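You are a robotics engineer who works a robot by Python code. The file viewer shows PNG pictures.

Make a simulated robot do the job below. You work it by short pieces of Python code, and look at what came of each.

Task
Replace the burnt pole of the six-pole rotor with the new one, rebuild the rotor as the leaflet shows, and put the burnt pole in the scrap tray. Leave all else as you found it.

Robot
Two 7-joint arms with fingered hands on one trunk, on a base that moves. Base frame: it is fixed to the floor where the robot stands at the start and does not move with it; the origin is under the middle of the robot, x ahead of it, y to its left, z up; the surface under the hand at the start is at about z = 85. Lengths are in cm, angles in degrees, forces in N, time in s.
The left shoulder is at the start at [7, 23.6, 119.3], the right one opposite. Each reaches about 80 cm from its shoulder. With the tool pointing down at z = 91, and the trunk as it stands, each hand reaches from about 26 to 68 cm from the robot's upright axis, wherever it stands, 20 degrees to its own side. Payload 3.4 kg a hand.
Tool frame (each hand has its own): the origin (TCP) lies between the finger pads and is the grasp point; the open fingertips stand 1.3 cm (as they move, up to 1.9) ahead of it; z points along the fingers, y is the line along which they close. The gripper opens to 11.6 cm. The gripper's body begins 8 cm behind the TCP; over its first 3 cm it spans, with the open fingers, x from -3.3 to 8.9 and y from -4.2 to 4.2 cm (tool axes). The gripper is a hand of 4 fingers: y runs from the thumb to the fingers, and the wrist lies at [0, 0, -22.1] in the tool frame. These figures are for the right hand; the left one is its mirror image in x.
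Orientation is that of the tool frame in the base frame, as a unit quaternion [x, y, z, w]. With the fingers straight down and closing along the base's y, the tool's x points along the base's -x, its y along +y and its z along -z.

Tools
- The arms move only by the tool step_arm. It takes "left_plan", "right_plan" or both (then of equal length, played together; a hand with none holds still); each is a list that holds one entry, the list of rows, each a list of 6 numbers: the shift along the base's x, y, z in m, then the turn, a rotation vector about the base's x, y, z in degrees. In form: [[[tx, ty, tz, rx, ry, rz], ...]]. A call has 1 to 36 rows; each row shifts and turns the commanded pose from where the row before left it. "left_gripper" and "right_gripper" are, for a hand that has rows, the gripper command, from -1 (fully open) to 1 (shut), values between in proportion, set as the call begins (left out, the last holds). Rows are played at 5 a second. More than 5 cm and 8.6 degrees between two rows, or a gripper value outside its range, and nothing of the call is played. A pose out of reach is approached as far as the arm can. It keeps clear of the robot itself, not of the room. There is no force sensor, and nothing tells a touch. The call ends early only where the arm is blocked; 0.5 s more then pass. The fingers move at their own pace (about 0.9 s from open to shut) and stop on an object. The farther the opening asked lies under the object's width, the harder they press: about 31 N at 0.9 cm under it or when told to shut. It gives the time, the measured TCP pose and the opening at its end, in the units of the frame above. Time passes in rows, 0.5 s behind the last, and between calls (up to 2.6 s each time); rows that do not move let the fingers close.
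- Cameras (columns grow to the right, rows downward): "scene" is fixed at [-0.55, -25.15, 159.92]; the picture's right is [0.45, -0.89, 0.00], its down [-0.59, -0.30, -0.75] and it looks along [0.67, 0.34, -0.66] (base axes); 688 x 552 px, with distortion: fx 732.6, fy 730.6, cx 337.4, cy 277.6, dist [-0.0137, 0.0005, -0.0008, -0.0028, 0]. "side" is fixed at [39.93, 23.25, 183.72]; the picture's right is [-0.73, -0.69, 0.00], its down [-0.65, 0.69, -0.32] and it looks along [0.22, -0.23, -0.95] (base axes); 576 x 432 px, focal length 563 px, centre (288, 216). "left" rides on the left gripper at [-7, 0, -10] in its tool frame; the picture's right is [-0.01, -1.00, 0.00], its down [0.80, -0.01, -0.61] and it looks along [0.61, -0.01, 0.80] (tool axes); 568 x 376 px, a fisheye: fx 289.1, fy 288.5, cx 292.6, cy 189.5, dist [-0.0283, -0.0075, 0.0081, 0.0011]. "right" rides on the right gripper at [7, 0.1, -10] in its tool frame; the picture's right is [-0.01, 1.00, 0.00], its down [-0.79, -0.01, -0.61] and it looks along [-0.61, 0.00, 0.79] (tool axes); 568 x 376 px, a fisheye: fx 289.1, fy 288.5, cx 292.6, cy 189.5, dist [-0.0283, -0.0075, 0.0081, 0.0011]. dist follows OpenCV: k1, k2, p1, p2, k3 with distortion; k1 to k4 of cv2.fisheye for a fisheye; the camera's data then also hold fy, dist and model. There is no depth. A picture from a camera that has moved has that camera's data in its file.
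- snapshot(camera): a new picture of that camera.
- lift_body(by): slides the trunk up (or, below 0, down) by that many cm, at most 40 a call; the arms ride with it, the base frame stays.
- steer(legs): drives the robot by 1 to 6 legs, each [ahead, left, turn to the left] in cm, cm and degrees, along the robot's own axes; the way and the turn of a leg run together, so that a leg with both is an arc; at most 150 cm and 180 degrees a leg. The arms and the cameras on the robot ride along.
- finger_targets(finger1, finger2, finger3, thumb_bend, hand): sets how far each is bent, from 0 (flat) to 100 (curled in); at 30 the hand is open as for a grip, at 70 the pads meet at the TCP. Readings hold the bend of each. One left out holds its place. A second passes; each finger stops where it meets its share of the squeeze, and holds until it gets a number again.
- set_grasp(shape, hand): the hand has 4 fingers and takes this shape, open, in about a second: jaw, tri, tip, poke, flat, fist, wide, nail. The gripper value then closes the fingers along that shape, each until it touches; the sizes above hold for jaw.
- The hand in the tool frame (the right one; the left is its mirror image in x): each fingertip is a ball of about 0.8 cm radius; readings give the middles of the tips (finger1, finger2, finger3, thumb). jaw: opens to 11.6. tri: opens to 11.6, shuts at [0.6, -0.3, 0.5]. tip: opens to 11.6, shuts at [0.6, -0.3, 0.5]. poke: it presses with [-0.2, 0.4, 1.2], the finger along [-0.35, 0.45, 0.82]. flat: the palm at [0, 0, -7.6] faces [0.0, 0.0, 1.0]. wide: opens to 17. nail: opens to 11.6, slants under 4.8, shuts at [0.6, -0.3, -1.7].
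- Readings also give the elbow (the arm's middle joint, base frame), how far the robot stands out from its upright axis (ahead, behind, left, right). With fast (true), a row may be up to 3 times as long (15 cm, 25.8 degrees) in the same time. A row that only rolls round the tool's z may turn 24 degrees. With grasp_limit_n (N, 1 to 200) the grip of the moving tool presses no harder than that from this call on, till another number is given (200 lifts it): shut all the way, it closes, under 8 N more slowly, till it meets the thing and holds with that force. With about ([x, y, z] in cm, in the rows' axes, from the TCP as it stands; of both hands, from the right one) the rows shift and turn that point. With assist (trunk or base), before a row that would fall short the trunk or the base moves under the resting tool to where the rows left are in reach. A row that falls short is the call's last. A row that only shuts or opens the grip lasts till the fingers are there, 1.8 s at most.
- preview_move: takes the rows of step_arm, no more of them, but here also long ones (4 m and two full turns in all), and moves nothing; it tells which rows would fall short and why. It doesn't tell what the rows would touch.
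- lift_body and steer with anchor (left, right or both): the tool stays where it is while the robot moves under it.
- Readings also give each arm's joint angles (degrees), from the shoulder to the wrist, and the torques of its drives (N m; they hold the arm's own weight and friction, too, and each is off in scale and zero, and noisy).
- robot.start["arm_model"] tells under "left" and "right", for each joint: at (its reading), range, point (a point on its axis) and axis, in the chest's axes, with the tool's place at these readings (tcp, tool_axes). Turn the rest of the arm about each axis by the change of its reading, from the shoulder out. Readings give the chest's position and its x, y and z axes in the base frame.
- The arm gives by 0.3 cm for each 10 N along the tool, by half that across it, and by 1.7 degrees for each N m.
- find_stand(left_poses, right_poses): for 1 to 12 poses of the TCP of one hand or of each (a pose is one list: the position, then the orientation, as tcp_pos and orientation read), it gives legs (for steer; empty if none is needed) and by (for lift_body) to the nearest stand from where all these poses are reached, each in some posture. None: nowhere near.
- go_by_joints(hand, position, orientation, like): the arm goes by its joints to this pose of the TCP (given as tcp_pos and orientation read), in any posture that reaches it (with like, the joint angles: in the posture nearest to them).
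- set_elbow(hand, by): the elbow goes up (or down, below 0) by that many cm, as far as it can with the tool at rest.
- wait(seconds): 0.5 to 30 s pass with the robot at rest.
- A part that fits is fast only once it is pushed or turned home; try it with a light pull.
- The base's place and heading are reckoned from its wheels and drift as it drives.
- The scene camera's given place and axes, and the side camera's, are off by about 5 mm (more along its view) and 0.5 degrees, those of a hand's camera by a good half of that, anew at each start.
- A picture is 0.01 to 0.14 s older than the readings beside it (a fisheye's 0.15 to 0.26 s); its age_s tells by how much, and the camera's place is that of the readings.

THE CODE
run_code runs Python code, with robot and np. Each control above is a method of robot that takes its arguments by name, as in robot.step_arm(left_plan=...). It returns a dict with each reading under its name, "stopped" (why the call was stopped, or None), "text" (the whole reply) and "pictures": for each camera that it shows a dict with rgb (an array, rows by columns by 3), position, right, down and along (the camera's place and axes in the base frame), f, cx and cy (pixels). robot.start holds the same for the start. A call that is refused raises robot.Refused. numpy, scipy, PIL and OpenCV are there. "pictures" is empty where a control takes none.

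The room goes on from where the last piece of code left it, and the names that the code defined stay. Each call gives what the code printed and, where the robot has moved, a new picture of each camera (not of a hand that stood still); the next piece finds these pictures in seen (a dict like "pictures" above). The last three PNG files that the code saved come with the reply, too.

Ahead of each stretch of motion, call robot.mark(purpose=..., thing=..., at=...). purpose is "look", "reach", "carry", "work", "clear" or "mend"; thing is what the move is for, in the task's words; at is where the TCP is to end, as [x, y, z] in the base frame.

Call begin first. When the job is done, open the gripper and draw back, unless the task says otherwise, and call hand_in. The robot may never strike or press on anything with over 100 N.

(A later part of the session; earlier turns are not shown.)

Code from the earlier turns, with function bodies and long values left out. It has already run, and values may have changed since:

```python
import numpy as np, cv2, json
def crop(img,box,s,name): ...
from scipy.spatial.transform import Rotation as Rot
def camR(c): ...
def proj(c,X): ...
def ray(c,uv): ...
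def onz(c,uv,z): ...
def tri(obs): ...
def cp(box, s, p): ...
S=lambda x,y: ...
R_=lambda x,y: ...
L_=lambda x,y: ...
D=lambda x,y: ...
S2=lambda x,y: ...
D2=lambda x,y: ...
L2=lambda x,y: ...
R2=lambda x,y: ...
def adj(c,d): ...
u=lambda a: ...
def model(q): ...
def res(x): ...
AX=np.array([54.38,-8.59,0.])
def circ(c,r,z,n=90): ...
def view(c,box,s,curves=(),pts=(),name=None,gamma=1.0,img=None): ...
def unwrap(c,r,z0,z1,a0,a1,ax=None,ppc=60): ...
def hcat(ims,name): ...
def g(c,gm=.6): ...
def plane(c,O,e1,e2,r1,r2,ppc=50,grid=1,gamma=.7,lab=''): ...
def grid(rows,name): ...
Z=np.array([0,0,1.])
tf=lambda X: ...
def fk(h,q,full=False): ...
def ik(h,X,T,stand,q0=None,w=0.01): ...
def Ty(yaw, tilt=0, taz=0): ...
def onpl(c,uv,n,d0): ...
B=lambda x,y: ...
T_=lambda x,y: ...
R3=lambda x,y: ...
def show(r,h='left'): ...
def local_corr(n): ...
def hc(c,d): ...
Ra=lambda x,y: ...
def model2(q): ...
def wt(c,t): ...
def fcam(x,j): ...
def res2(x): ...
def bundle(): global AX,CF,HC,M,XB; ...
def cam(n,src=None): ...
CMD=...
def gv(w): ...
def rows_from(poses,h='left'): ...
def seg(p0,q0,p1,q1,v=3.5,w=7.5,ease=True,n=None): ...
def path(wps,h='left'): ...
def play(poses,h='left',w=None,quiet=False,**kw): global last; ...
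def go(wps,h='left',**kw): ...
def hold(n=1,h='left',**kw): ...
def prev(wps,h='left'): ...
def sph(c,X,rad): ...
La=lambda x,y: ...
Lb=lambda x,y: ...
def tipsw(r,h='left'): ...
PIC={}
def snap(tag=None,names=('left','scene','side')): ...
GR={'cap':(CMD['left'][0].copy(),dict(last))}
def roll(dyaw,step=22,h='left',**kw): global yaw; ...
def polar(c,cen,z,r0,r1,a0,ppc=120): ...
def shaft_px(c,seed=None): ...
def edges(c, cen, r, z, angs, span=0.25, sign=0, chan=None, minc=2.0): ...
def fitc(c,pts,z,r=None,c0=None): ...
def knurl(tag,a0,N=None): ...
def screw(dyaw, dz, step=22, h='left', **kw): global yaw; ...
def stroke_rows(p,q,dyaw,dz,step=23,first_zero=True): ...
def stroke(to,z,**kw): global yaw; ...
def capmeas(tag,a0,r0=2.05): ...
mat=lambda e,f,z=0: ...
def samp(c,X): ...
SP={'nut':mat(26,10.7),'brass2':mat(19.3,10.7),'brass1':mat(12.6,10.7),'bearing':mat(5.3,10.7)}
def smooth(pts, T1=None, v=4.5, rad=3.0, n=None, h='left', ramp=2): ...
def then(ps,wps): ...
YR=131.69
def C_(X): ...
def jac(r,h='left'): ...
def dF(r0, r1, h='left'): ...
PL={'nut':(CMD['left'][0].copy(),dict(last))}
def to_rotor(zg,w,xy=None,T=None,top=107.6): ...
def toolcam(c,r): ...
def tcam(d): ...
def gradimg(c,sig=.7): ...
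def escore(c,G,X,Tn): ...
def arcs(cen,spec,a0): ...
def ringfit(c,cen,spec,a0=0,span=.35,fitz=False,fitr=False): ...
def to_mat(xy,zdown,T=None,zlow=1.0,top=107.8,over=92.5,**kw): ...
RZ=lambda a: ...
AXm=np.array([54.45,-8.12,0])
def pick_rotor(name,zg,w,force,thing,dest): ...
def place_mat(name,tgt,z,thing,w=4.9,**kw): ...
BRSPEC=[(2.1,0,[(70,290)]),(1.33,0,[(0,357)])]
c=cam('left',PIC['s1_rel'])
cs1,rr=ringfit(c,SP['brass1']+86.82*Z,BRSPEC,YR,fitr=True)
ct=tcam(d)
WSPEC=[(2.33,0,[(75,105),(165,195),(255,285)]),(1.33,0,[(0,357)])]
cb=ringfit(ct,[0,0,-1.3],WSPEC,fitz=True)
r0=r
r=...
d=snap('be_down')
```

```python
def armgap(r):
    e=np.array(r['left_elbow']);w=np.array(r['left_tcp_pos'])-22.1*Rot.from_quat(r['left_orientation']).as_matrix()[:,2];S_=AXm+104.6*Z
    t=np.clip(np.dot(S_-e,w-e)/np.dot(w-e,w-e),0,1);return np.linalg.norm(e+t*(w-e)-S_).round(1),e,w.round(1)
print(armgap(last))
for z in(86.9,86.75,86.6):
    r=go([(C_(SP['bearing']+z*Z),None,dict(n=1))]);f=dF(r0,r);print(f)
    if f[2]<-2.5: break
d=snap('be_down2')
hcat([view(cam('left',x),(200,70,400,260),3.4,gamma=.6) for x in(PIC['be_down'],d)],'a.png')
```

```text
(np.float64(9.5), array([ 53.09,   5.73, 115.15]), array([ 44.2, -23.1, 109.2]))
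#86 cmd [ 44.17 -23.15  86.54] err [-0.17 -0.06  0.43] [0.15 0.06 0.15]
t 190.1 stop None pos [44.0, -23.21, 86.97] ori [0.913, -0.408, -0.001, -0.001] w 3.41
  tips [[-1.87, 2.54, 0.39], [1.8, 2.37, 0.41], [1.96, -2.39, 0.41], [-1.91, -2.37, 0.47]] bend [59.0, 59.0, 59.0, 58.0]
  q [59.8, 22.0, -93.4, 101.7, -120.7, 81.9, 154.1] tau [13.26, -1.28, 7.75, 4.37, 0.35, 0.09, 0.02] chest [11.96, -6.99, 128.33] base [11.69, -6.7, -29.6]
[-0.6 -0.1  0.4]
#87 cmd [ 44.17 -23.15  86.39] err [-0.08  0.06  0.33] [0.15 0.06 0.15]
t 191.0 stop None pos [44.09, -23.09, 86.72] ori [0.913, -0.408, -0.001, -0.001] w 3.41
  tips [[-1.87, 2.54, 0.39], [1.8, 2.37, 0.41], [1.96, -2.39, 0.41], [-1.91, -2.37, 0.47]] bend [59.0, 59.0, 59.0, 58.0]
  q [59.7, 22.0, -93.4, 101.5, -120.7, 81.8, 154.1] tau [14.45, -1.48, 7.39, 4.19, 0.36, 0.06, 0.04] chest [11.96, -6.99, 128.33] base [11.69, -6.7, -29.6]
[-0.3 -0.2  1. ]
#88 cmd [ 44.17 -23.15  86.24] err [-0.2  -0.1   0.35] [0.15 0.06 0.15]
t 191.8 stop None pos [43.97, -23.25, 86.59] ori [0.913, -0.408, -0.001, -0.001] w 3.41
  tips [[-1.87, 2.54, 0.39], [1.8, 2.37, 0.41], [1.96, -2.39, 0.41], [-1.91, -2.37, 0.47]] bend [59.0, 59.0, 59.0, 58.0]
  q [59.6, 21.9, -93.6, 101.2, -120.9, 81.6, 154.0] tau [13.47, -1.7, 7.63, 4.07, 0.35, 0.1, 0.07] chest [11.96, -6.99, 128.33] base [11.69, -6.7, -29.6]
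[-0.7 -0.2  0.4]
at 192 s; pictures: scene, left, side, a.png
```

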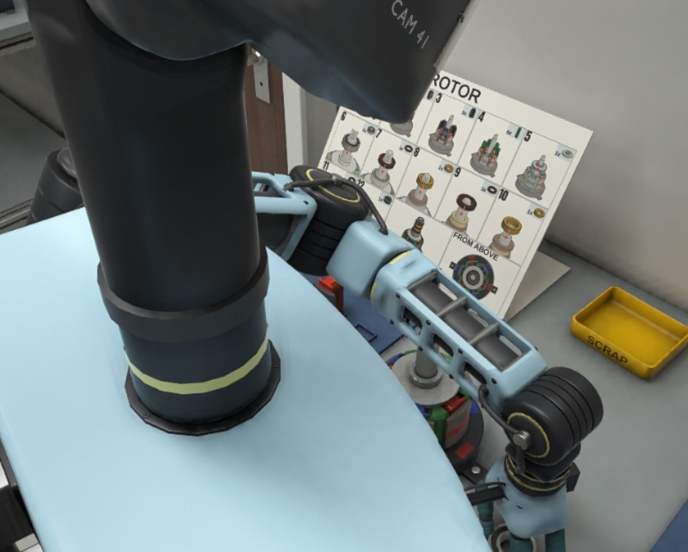

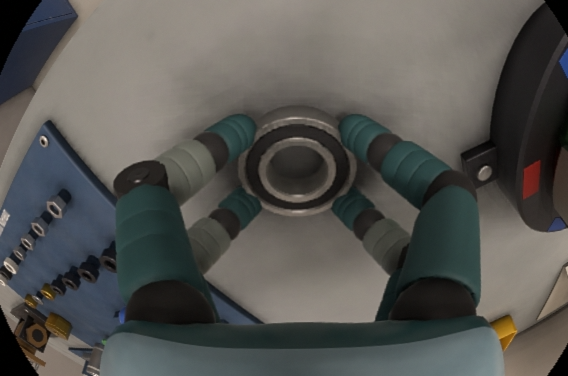

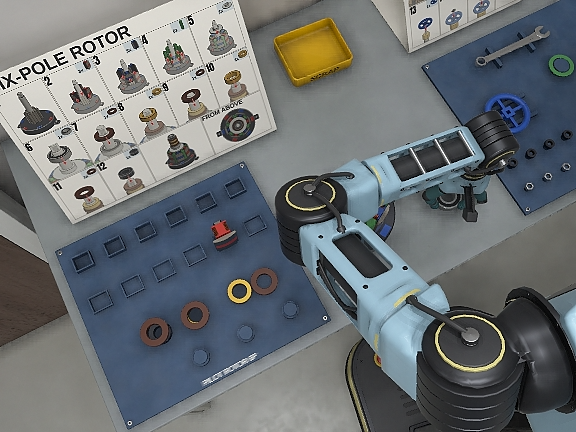

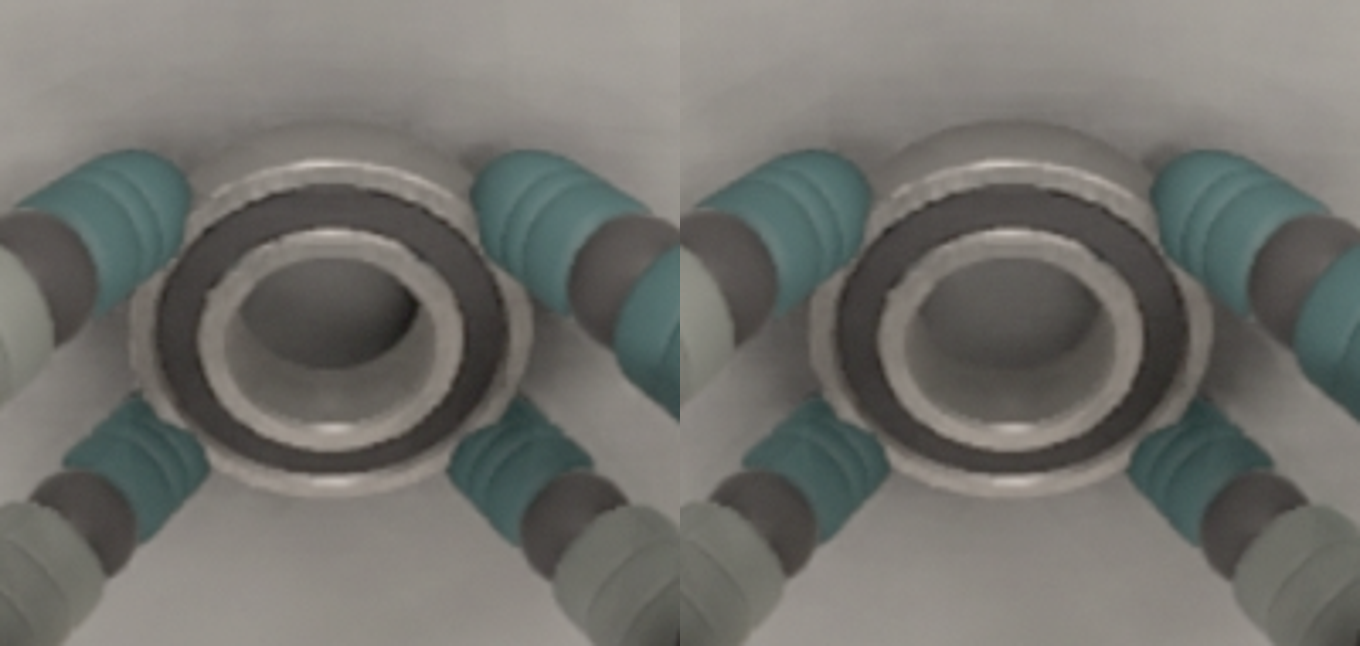

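```python
for z in(86.4,86.25):
    r=go([(C_(SP['bearing']+z*Z),None,dict(n=1))]);f=dF(r0,r);print(f)
    if f[2]<-2: break
d=snap('be_down3')
hcat([view(cam('left',x),(200,70,400,260),3.4,gamma=.6) for x in(PIC['be_down2'],d)],'a.png')
```

```text
#89 cmd [ 44.17 -23.15  86.04] err [-0.22  0.12  0.44] [0.05 0.1  0.15]
t 192.7 stop None pos [43.95, -23.03, 86.48] ori [0.913, -0.408, -0.001, 0.0] w 3.41
  tips [[-1.87, 2.54, 0.39], [1.8, 2.37, 0.41], [1.96, -2.39, 0.41], [-1.91, -2.37, 0.47]] bend [59.0, 59.0, 59.0, 58.0]
  q [59.5, 21.9, -93.6, 101.3, -121.0, 81.5, 154.0] tau [12.49, -0.64, 5.55, 3.24, 0.64, 0.31, 0.09] chest [11.94, -7.0, 128.33] base [11.69, -6.7, -29.6]
[-0.8  1.2 -4.1]
at 193 s; pictures: scene, side, a.png
```

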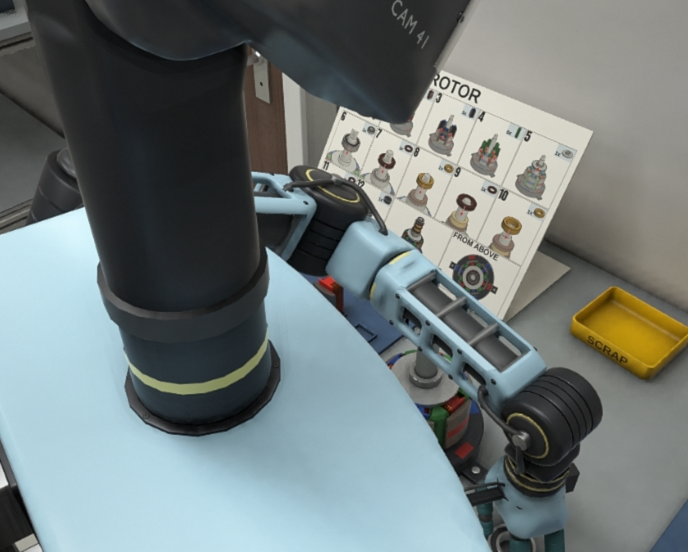

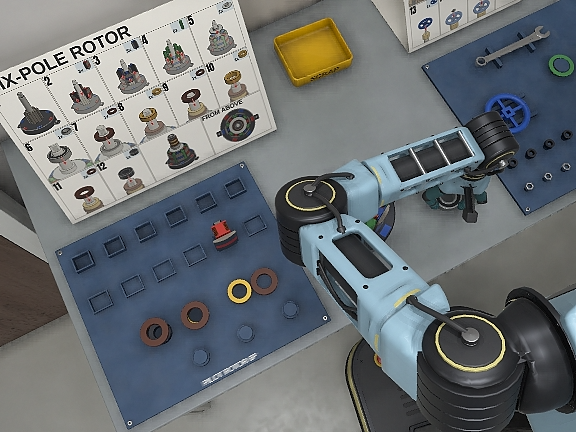

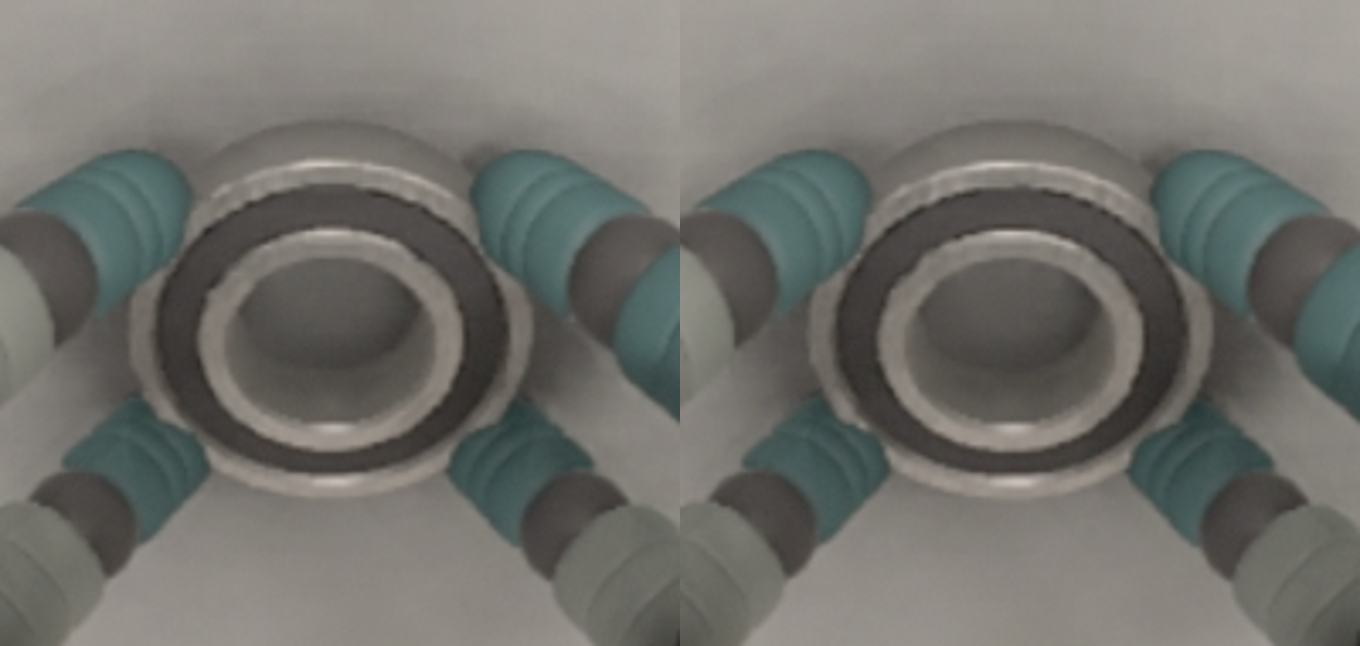

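```python
robot.mark(purpose='clear',thing='bearing',at=[44,-23,86.7])
r=go([(CMD['left'][0]+.2*Z,None,dict(n=1))],w=5.2)
snap('be_rel',('left','scene'));PL['be']=(CMD['left'][0].copy(),dict(last))
if abs(r['left_gripper_width']-5.2)<.4:
    robot.mark(purpose='reach',thing='end plate',at=[54.5,-8.1,97.2])
    r=to_rotor(101,5.2)
    d=snap('pl_over')
    cv=[circ(AXm,4,95.3),circ(AXm,1.8,96.55),circ(AXm,1.8,95.3)]
    view(cam('left',d),(200,30,400,230),6,cv,name='a.png',gamma=.8)
    view(cam('scene',PIC['be_down3']),(385,340,475,420),12,cv,name='b.png',gamma=.8)
    view(cam('scene',PIC['be_down3']),(385,340,475,420),12,name='c.png',gamma=1.2)
```

```text
#90 cmd [ 44.17 -23.15  86.24] err [-0.01  0.06  0.38] [0.15 0.06 0.15]
t 193.5 stop None pos [44.16, -23.09, 86.62] ori [0.913, -0.408, -0.001, -0.001] w 5.07
  tips [[-1.9, 3.26, 0.33], [1.8, 3.15, 0.43], [1.86, -3.29, 0.53], [-1.91, -3.34, 0.44]] bend [53.0, 53.0, 53.0, 52.0]
  q [59.6, 22.0, -93.5, 101.3, -120.9, 81.6, 153.9] tau [13.89, -0.74, 7.31, 3.7, 0.35, 0.05, 0.08] chest [11.96, -6.98, 128.33] base [11.69, -6.7, -29.6]
#91 cmd [ 54.62  -8.27 100.64] err [0.09 0.18 0.42] [0.09 0.21 0.15]
t 196.9 stop None pos [54.71, -8.09, 101.06] ori [0.913, -0.408, -0.002, 0.0] w 5.24
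  tips [[-1.99, 3.51, 0.46], [1.9, 3.4, 0.44], [1.9, -3.37, 0.38], [-1.84, -3.37, 0.43]] bend [52.0, 52.0, 52.0, 52.0]
  q [68.8, 61.2, -77.2, 126.3, -101.6, 91.2, 135.3] tau [11.58, 1.04, 6.89, 1.95, 0.29, 0.02, 0.05] chest [11.97, -6.91, 128.33] base [11.69, -6.7, -29.6]
at 197 s; pictures: scene, left, side, a.png, b.png, c.png
```

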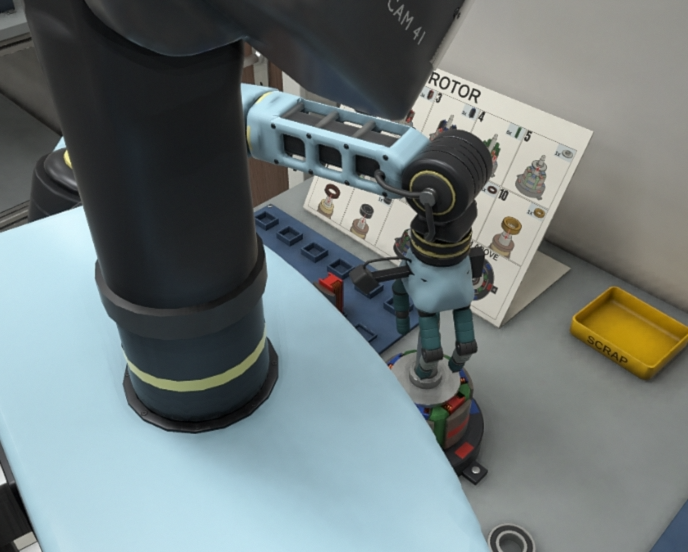

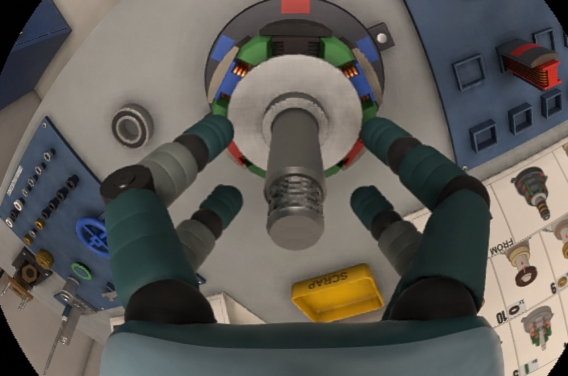

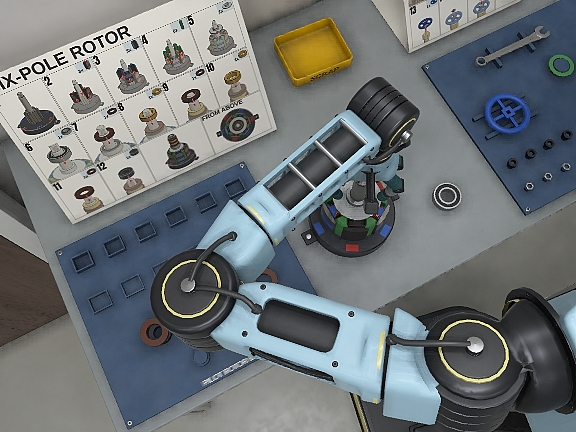

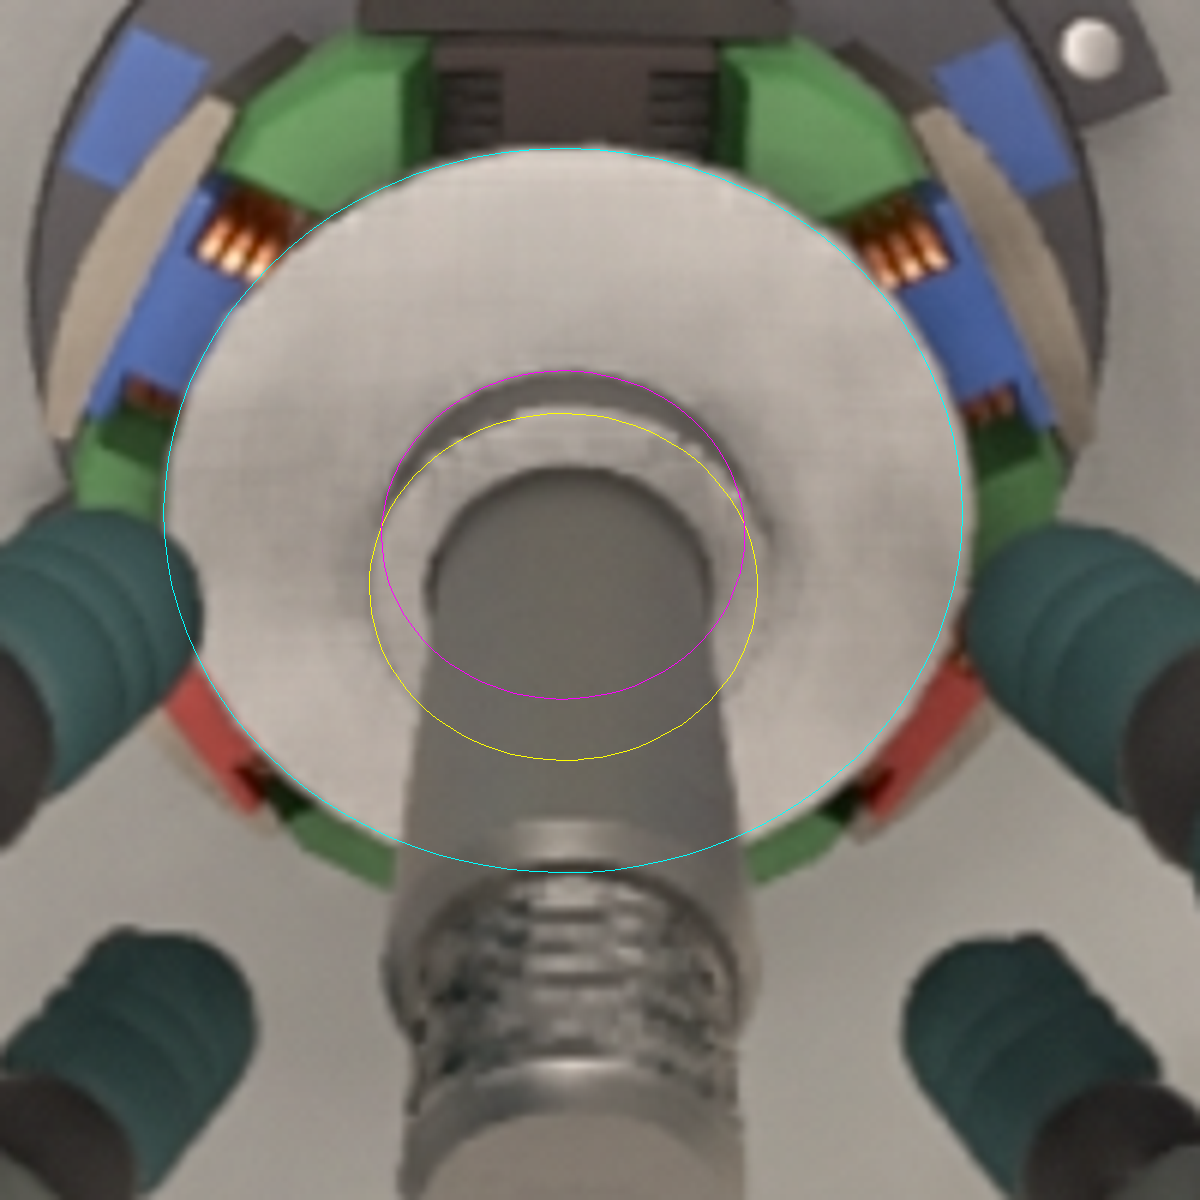

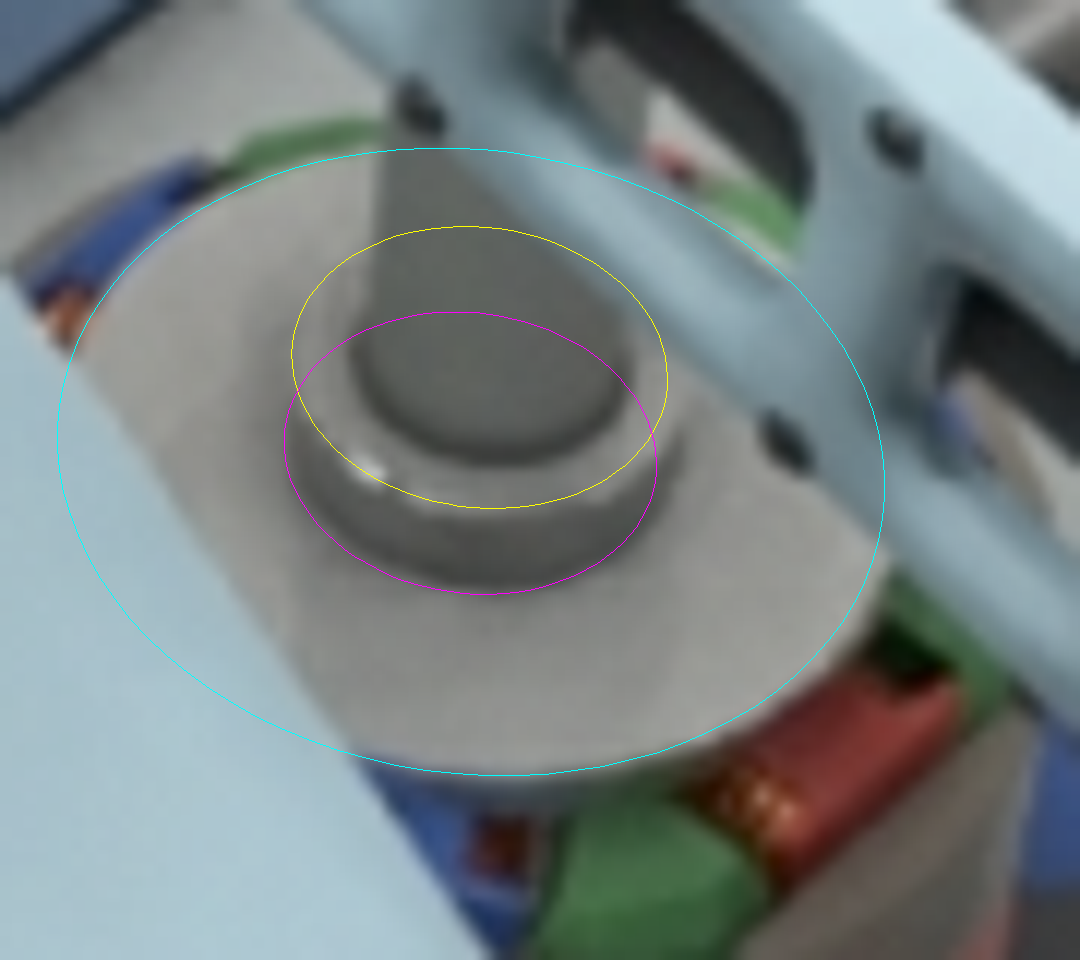

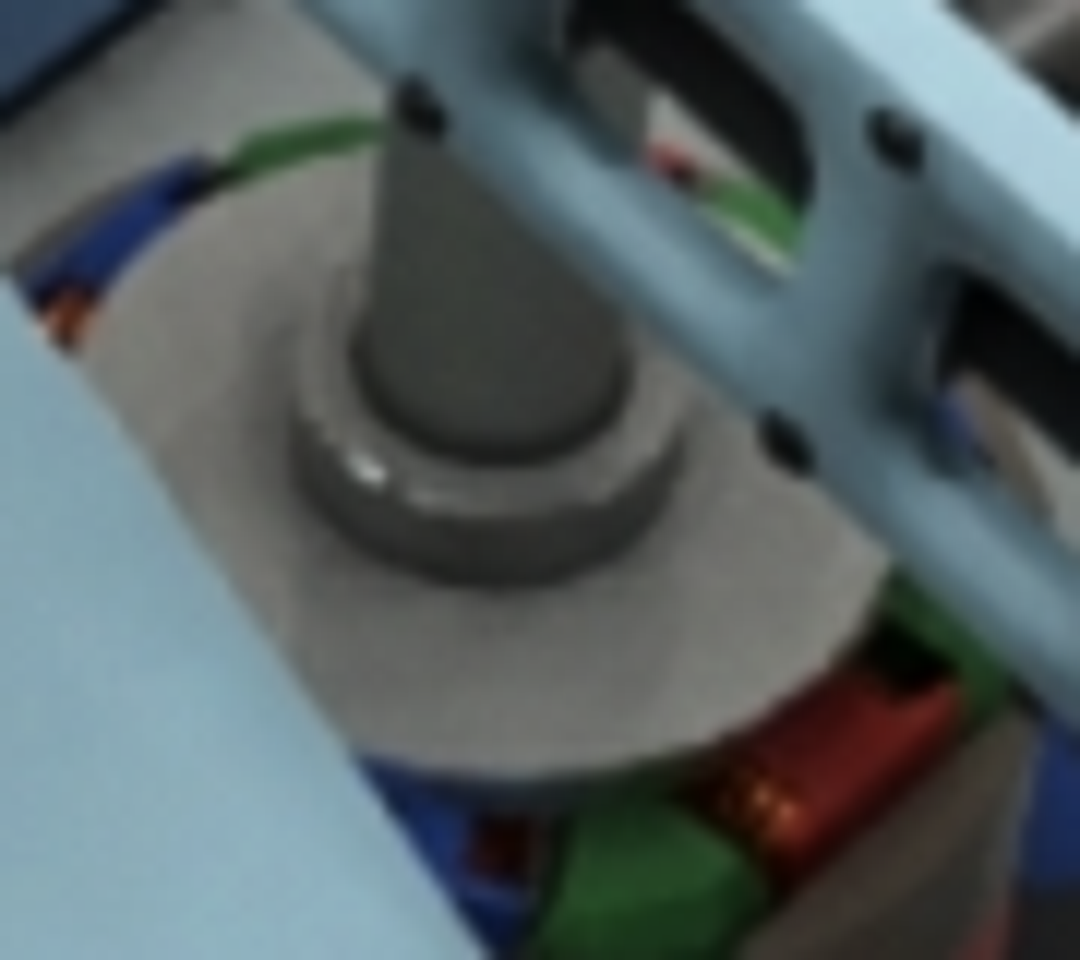

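```python
r0=last
r=go([(C_(AXm+[-.05,-.03,97.6]),None,dict(v=2.2)),(C_(AXm+[-.05,-.03,97.12]),None,dict(n=2,ease=False))],w=2.9);print(dF(r0,r))
snap('pl_pre',('left','scene'));r0=r
r=hold(1,w=0,grasp_limit_n=10);print(dF(r0,r))
d1=snap('pl_grip',('left','scene'));GR['pl']=(CMD['left'][0].copy(),dict(last))
SP['plate']=mat(32.4,4.3)
robot.mark(purpose='carry',thing='end plate',at=list((SP['plate']+88*Z).round(1)))
r=go([(CMD['left'][0]+1.0*Z,None,dict(n=3,ease=False))]);print('dF',dF(r0,r))
d2=snap('pl_up',('left','scene'))
hcat([view(cam('left',x),(200,60,400,280),3.4,gamma=.7) for x in(d1,d2)],'a.png')
hcat([view(cam('scene',x),(385,300,485,440),6,gamma=.7) for x in(d1,d2)],'b.png')
```

```text
#92 cmd [54.57 -8.3  96.76] err [-0.01  0.12  0.43] [0.05 0.1  0.15]
t 198.4 stop None pos [54.56, -8.18, 97.19] ori [0.913, -0.408, -0.001, 0.0] w 2.83
  tips [[-1.88, 2.26, 0.52], [1.9, 2.07, 0.33], [1.88, -2.18, 0.57], [-1.78, -2.21, 0.46]] bend [60.0, 61.0, 60.0, 60.0]
  q [64.5, 60.0, -80.1, 124.1, -107.2, 86.8, 134.9] tau [11.53, 0.89, 7.6, 2.22, 0.32, 0.06, 0.11] chest [11.97, -6.91, 128.33] base [11.69, -6.7, -29.6]
[-0.3  0.1  1.6]
#93 cmd [54.57 -8.3  96.76] err [-0.04  0.13  0.45] [0.05 0.1  0.15]
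t 199.7 stop None pos [54.53, -8.17, 97.21] ori [0.913, -0.408, -0.001, 0.0] w 1.9
  tips [[-1.86, 1.83, 0.48], [1.94, 1.51, 0.47], [1.87, -1.42, 0.43], [-1.86, -1.74, 0.42]] bend [63.0, 65.0, 66.0, 63.0]
  q [64.5, 60.0, -80.1, 124.2, -107.2, 86.9, 135.0] tau [12.41, 0.73, 7.51, 3.09, 0.41, 0.11, 0.13] chest [11.98, -6.91, 128.33] base [11.69, -6.7, -29.6]
[-0.8  0.3  2.1]
#94 cmd [54.57 -8.3  97.76] err [0.06 0.04 0.23] [0.05 0.1  0.15]
t 200.7 stop None pos [54.63, -8.26, 97.99] ori [0.913, -0.408, -0.001, 0.0] w 1.88
  tips [[-1.86, 1.83, 0.48], [1.94, 1.51, 0.47], [1.87, -1.42, 0.43], [-1.86, -1.74, 0.42]] bend [63.0, 65.0, 66.0, 63.0]
  q [65.3, 60.3, -79.3, 124.6, -106.1, 87.8, 134.9] tau [13.05, 1.11, 8.2, 1.9, 0.22, 0.11, 0.06] chest [11.95, -6.91, 128.33] base [11.69, -6.7, -29.6]
dF [0.8 0.2 2.8]
at 201 s; pictures: scene, left, side, a.png, b.png
```

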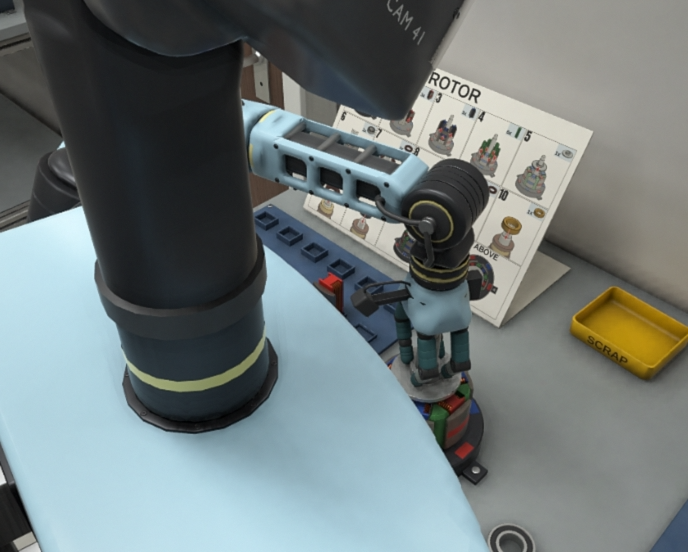

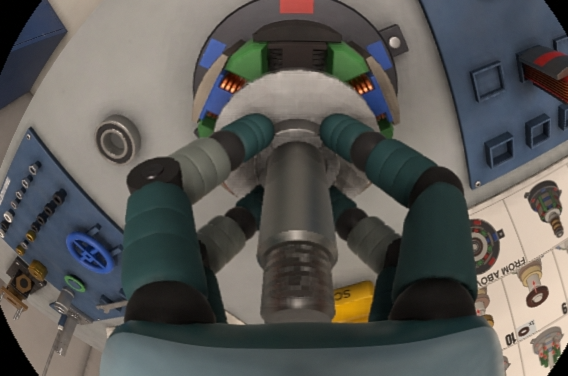

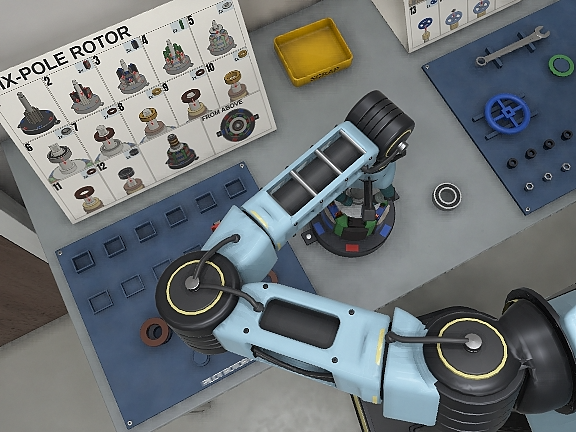

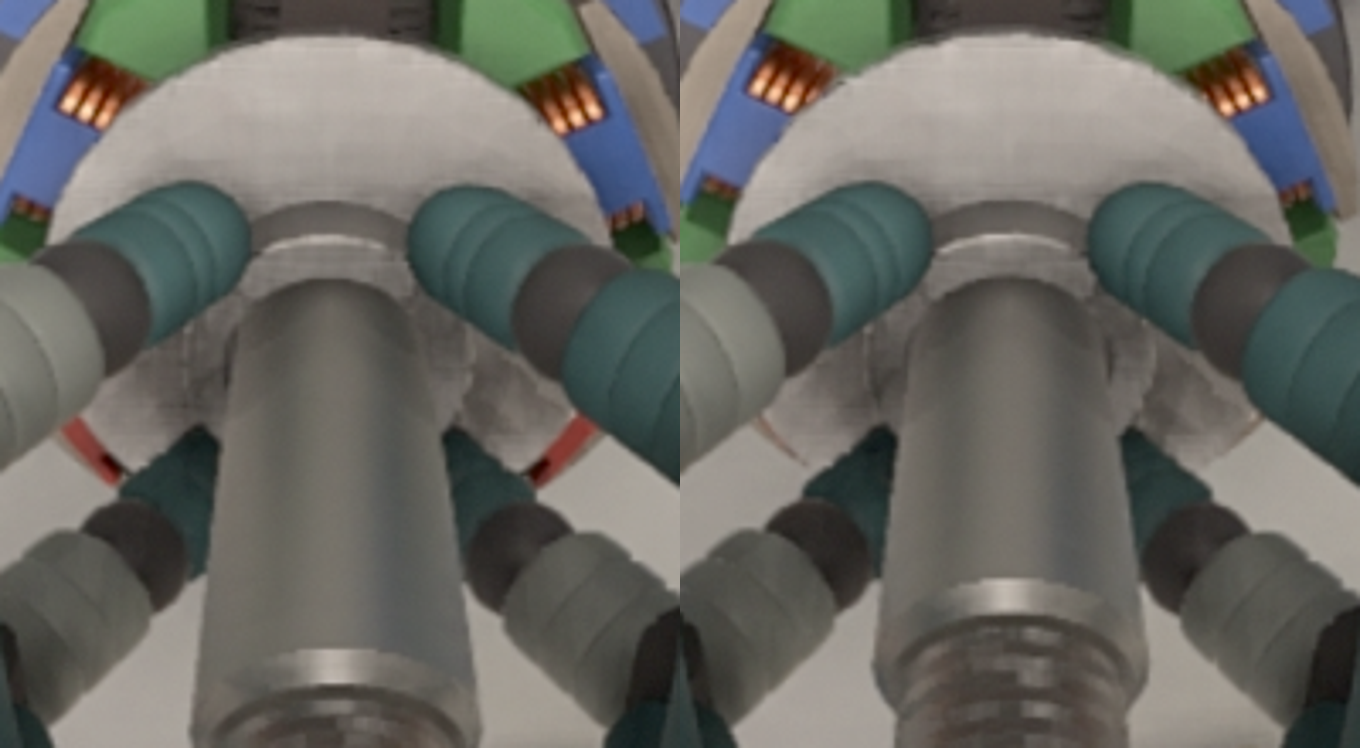

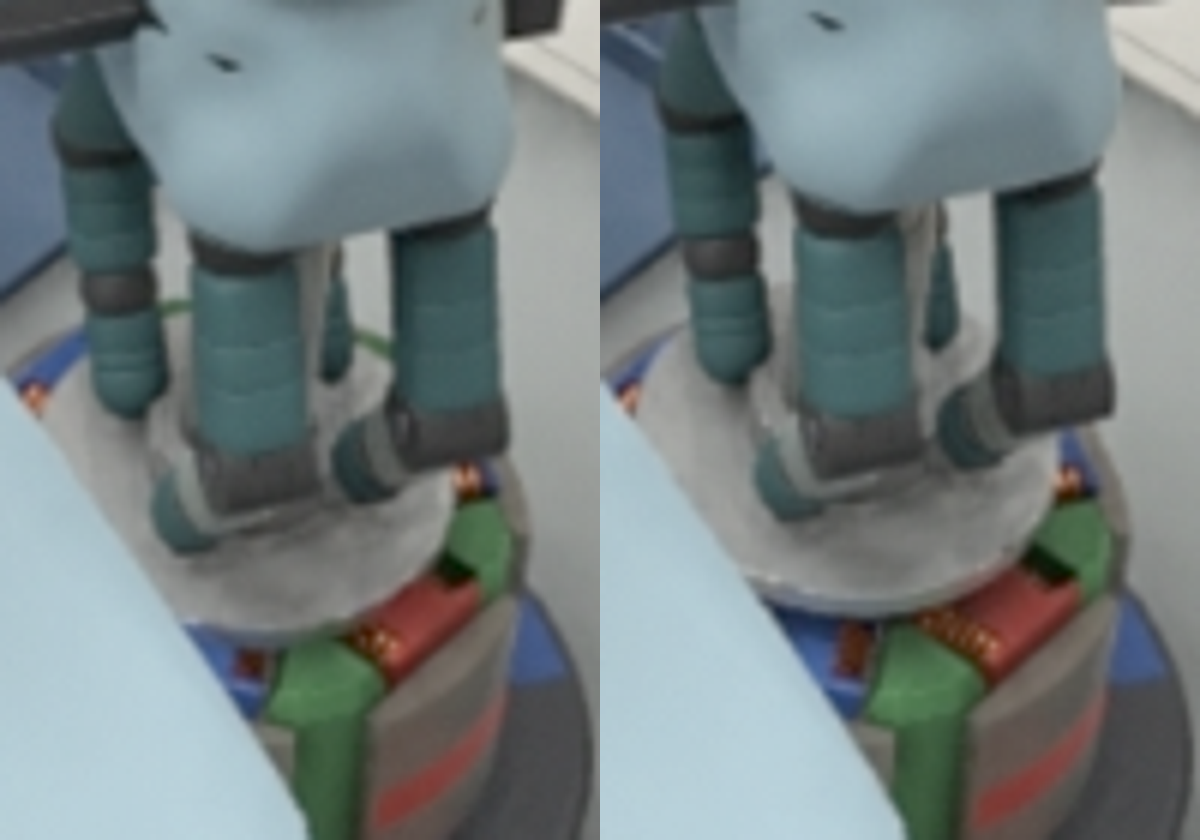

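```python
p=CMD['left'][0];s=C_(SP['plate']);dv=(s-p)*[1,1,0];dv/=np.linalg.norm(dv)
ps=path([([p[0],p[1],106.5],None,dict(v=2.2,ease=False))])
ps=then(ps,lambda:smooth([[p[0],p[1],109.8],np.r_[p[:2]+dv[:2]*10,108.5],s+94*Z,s+89.8*Z],None,rad=[1.5,4,3.5]))
r=play(ps,w=0,grasp_limit_n=13)
d=snap('pl_hover');ct=tcam(d)
cv=[circ([0,0],4.05,-1.8),circ([0,0],1.3,-.7),circ([0,0],1.3,-2.3),circ([0,0],1.3,-3.5)]
view(ct,(200,60,400,240),6,cv,name='a.png',gamma=.7)
view(cam('scene',d),(380,300,490,450),7,name='b.png',gamma=.8)
view(cam('side',d),(305,160,400,260),11,name='c.png',gamma=.8)
```

```text
#95 cmd [59.67 38.13 89.44] err [-0.22  0.41  0.45] [-0.06  0.15  0.15]
t 205.2 stop None pos [59.45, 38.54, 89.89] ori [0.913, -0.408, -0.001, 0.001] w 1.8
  tips [[-1.93, 1.68, 0.39], [1.86, 1.42, 0.26], [1.94, -1.34, 0.41], [-1.91, -1.5, 0.26]] bend [65.0, 66.0, 67.0, 64.0]
  q [69.6, 113.5, -109.7, 91.9, -81.3, 51.7, 45.2] tau [1.38, 3.12, 6.95, -0.59, 0.22, 0.05, 0.15] chest [12.04, -6.7, 128.46] base [11.69, -6.7, -29.6]
at 205 s; pictures: scene, left, side, a.png, b.png, c.png
```

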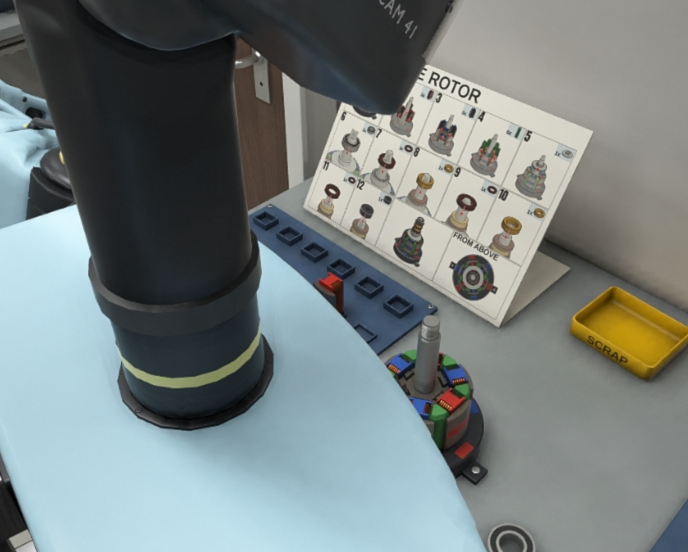

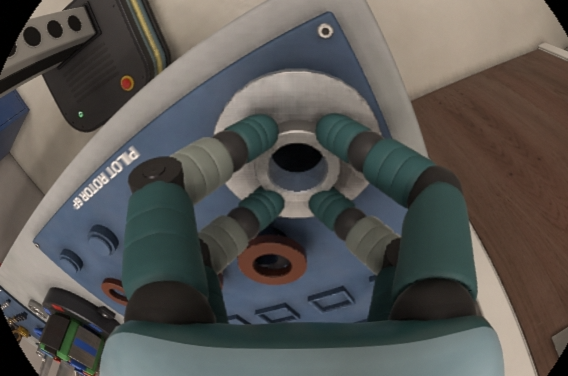

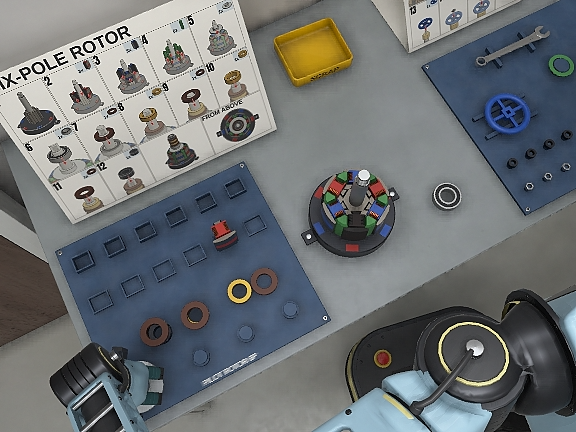

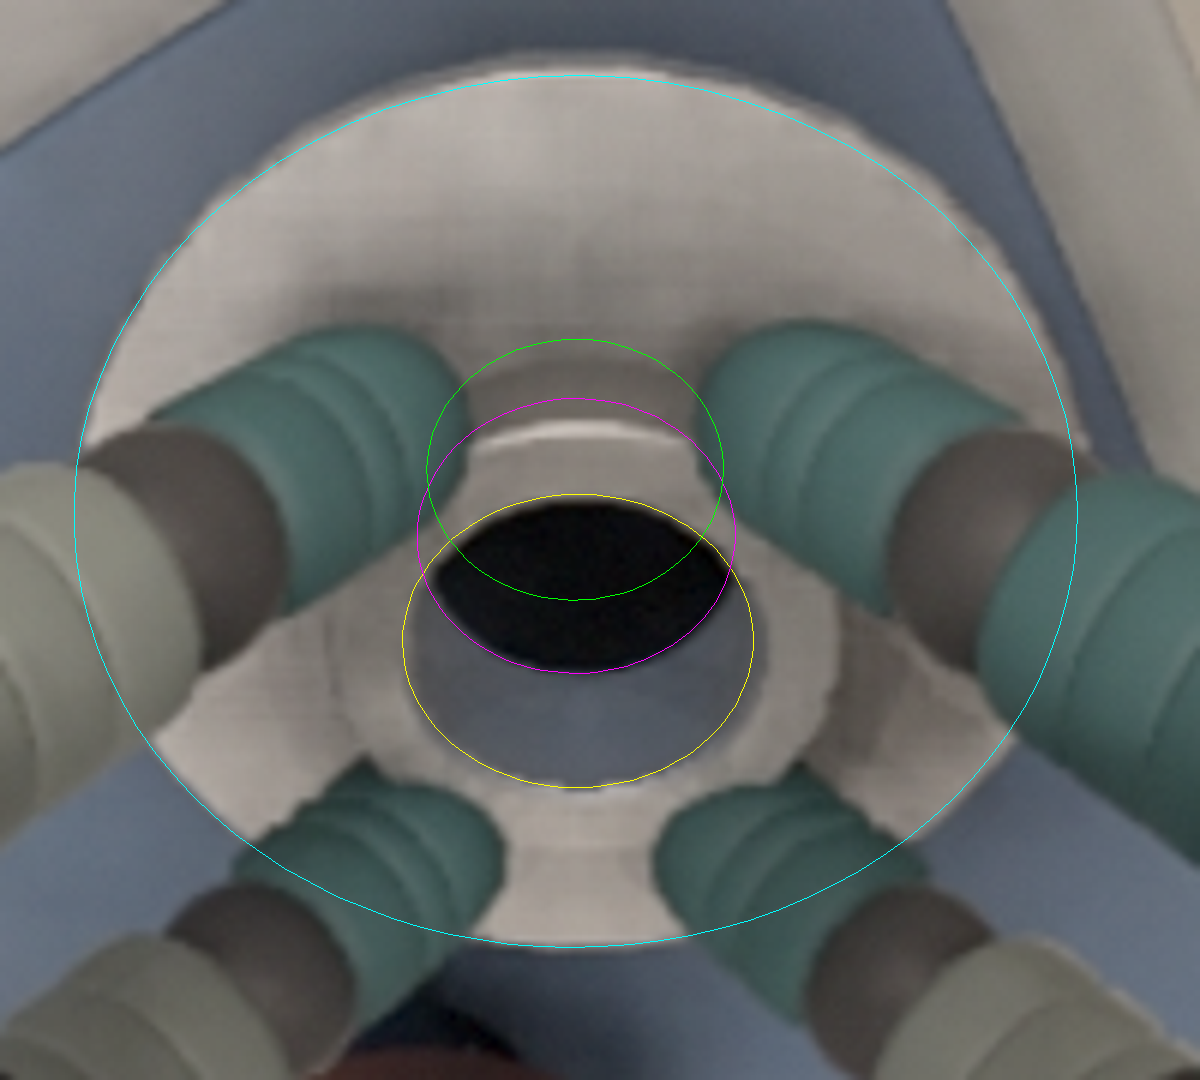

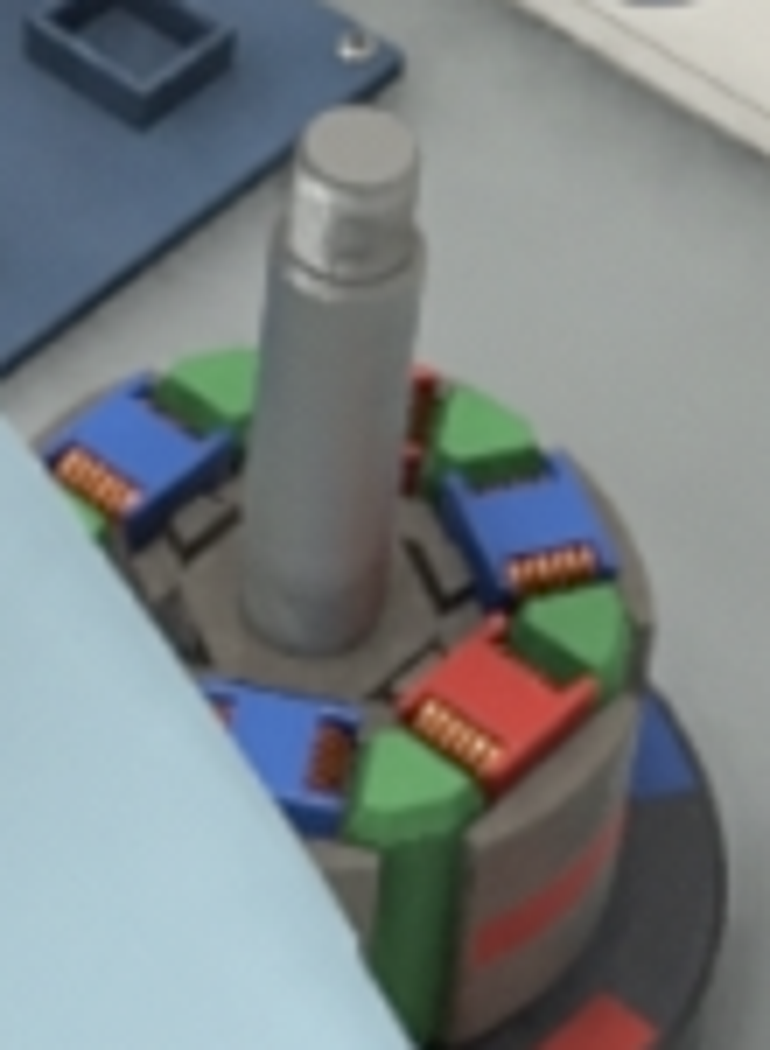

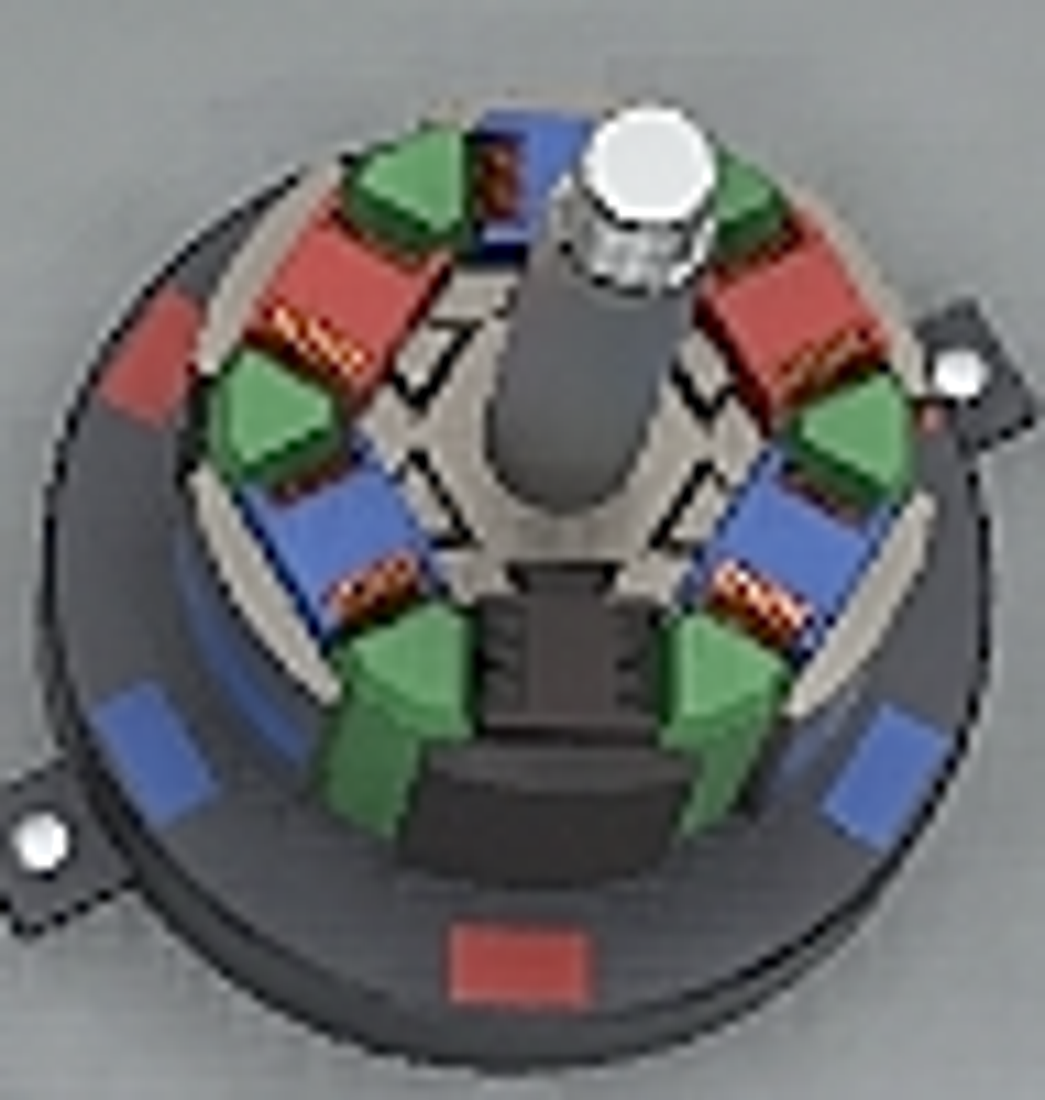

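```python
r0=last
r=go([(s+88.3*Z,None,dict(n=2,ease=False)),(s+87.9*Z,None,dict(n=2,ease=False))]);print(dF(r0,r))
snap('pl_down',('left',))
robot.mark(purpose='clear',thing='end plate',at=list((SP['plate']+88.2*Z).round(1)))
r=go([(s+88.15*Z,None,dict(n=1))],w=4.0)
d=snap('pl_rel');PL['pl']=(CMD['left'][0].copy(),dict(last))
hcat([view(cam('left',PIC[x]),(200,60,400,260),3.4,gamma=.7) for x in('pl_down','pl_rel')],'c.png')
AB=XB[2]+60;er=u(AB);et=u(AB+90)
for nm,z in(('a.png',94.6),('b.png',93.7)):
    hcat([plane(cam(n,d),AX+z*Z,et,-er,(-6.5,6.5),(-6.5,6.5),52,lab=n+str(z)) for n in('scene','side')],nm)
```

```text
#96 cmd [59.67 38.13 87.54] err [-0.06  0.23  0.24] [0.05 0.1  0.15]
t 206.6 stop None pos [59.61, 38.36, 87.78] ori [0.913, -0.408, -0.001, 0.0] w 1.8
  tips [[-1.93, 1.68, 0.39], [1.86, 1.42, 0.26], [1.94, -1.34, 0.41], [-1.91, -1.5, 0.26]] bend [65.0, 66.0, 67.0, 64.0]
  q [69.3, 110.5, -112.9, 89.3, -79.7, 48.2, 44.7] tau [1.89, 3.24, 6.04, -0.07, 0.35, -0.08, 0.1] chest [12.0, -6.74, 128.46] base [11.69, -6.7, -29.6]
[ 0.2 -0.3 -2.2]
#97 cmd [59.67 38.13 87.79] err [0.08 0.21 0.35] [0.05 0.1  0.15]
t 208.1 stop None pos [59.75, 38.34, 88.14] ori [0.913, -0.408, -0.001, 0.0] w 4.06
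  tips [[-1.9, 2.93, 0.49], [1.86, 2.93, 0.38], [1.91, -2.74, 0.42], [-1.88, -2.79, 0.54]] bend [56.0, 56.0, 56.0, 56.0]
  q [69.2, 110.8, -112.4, 89.8, -80.1, 48.6, 45.1] tau [0.97, 3.39, 6.75, -0.23, 0.32, 0.22, 0.13] chest [12.05, -6.72, 128.46] base [11.69, -6.7, -29.6]
at 208 s; pictures: scene, left, side, c.png, a.png, b.png
```

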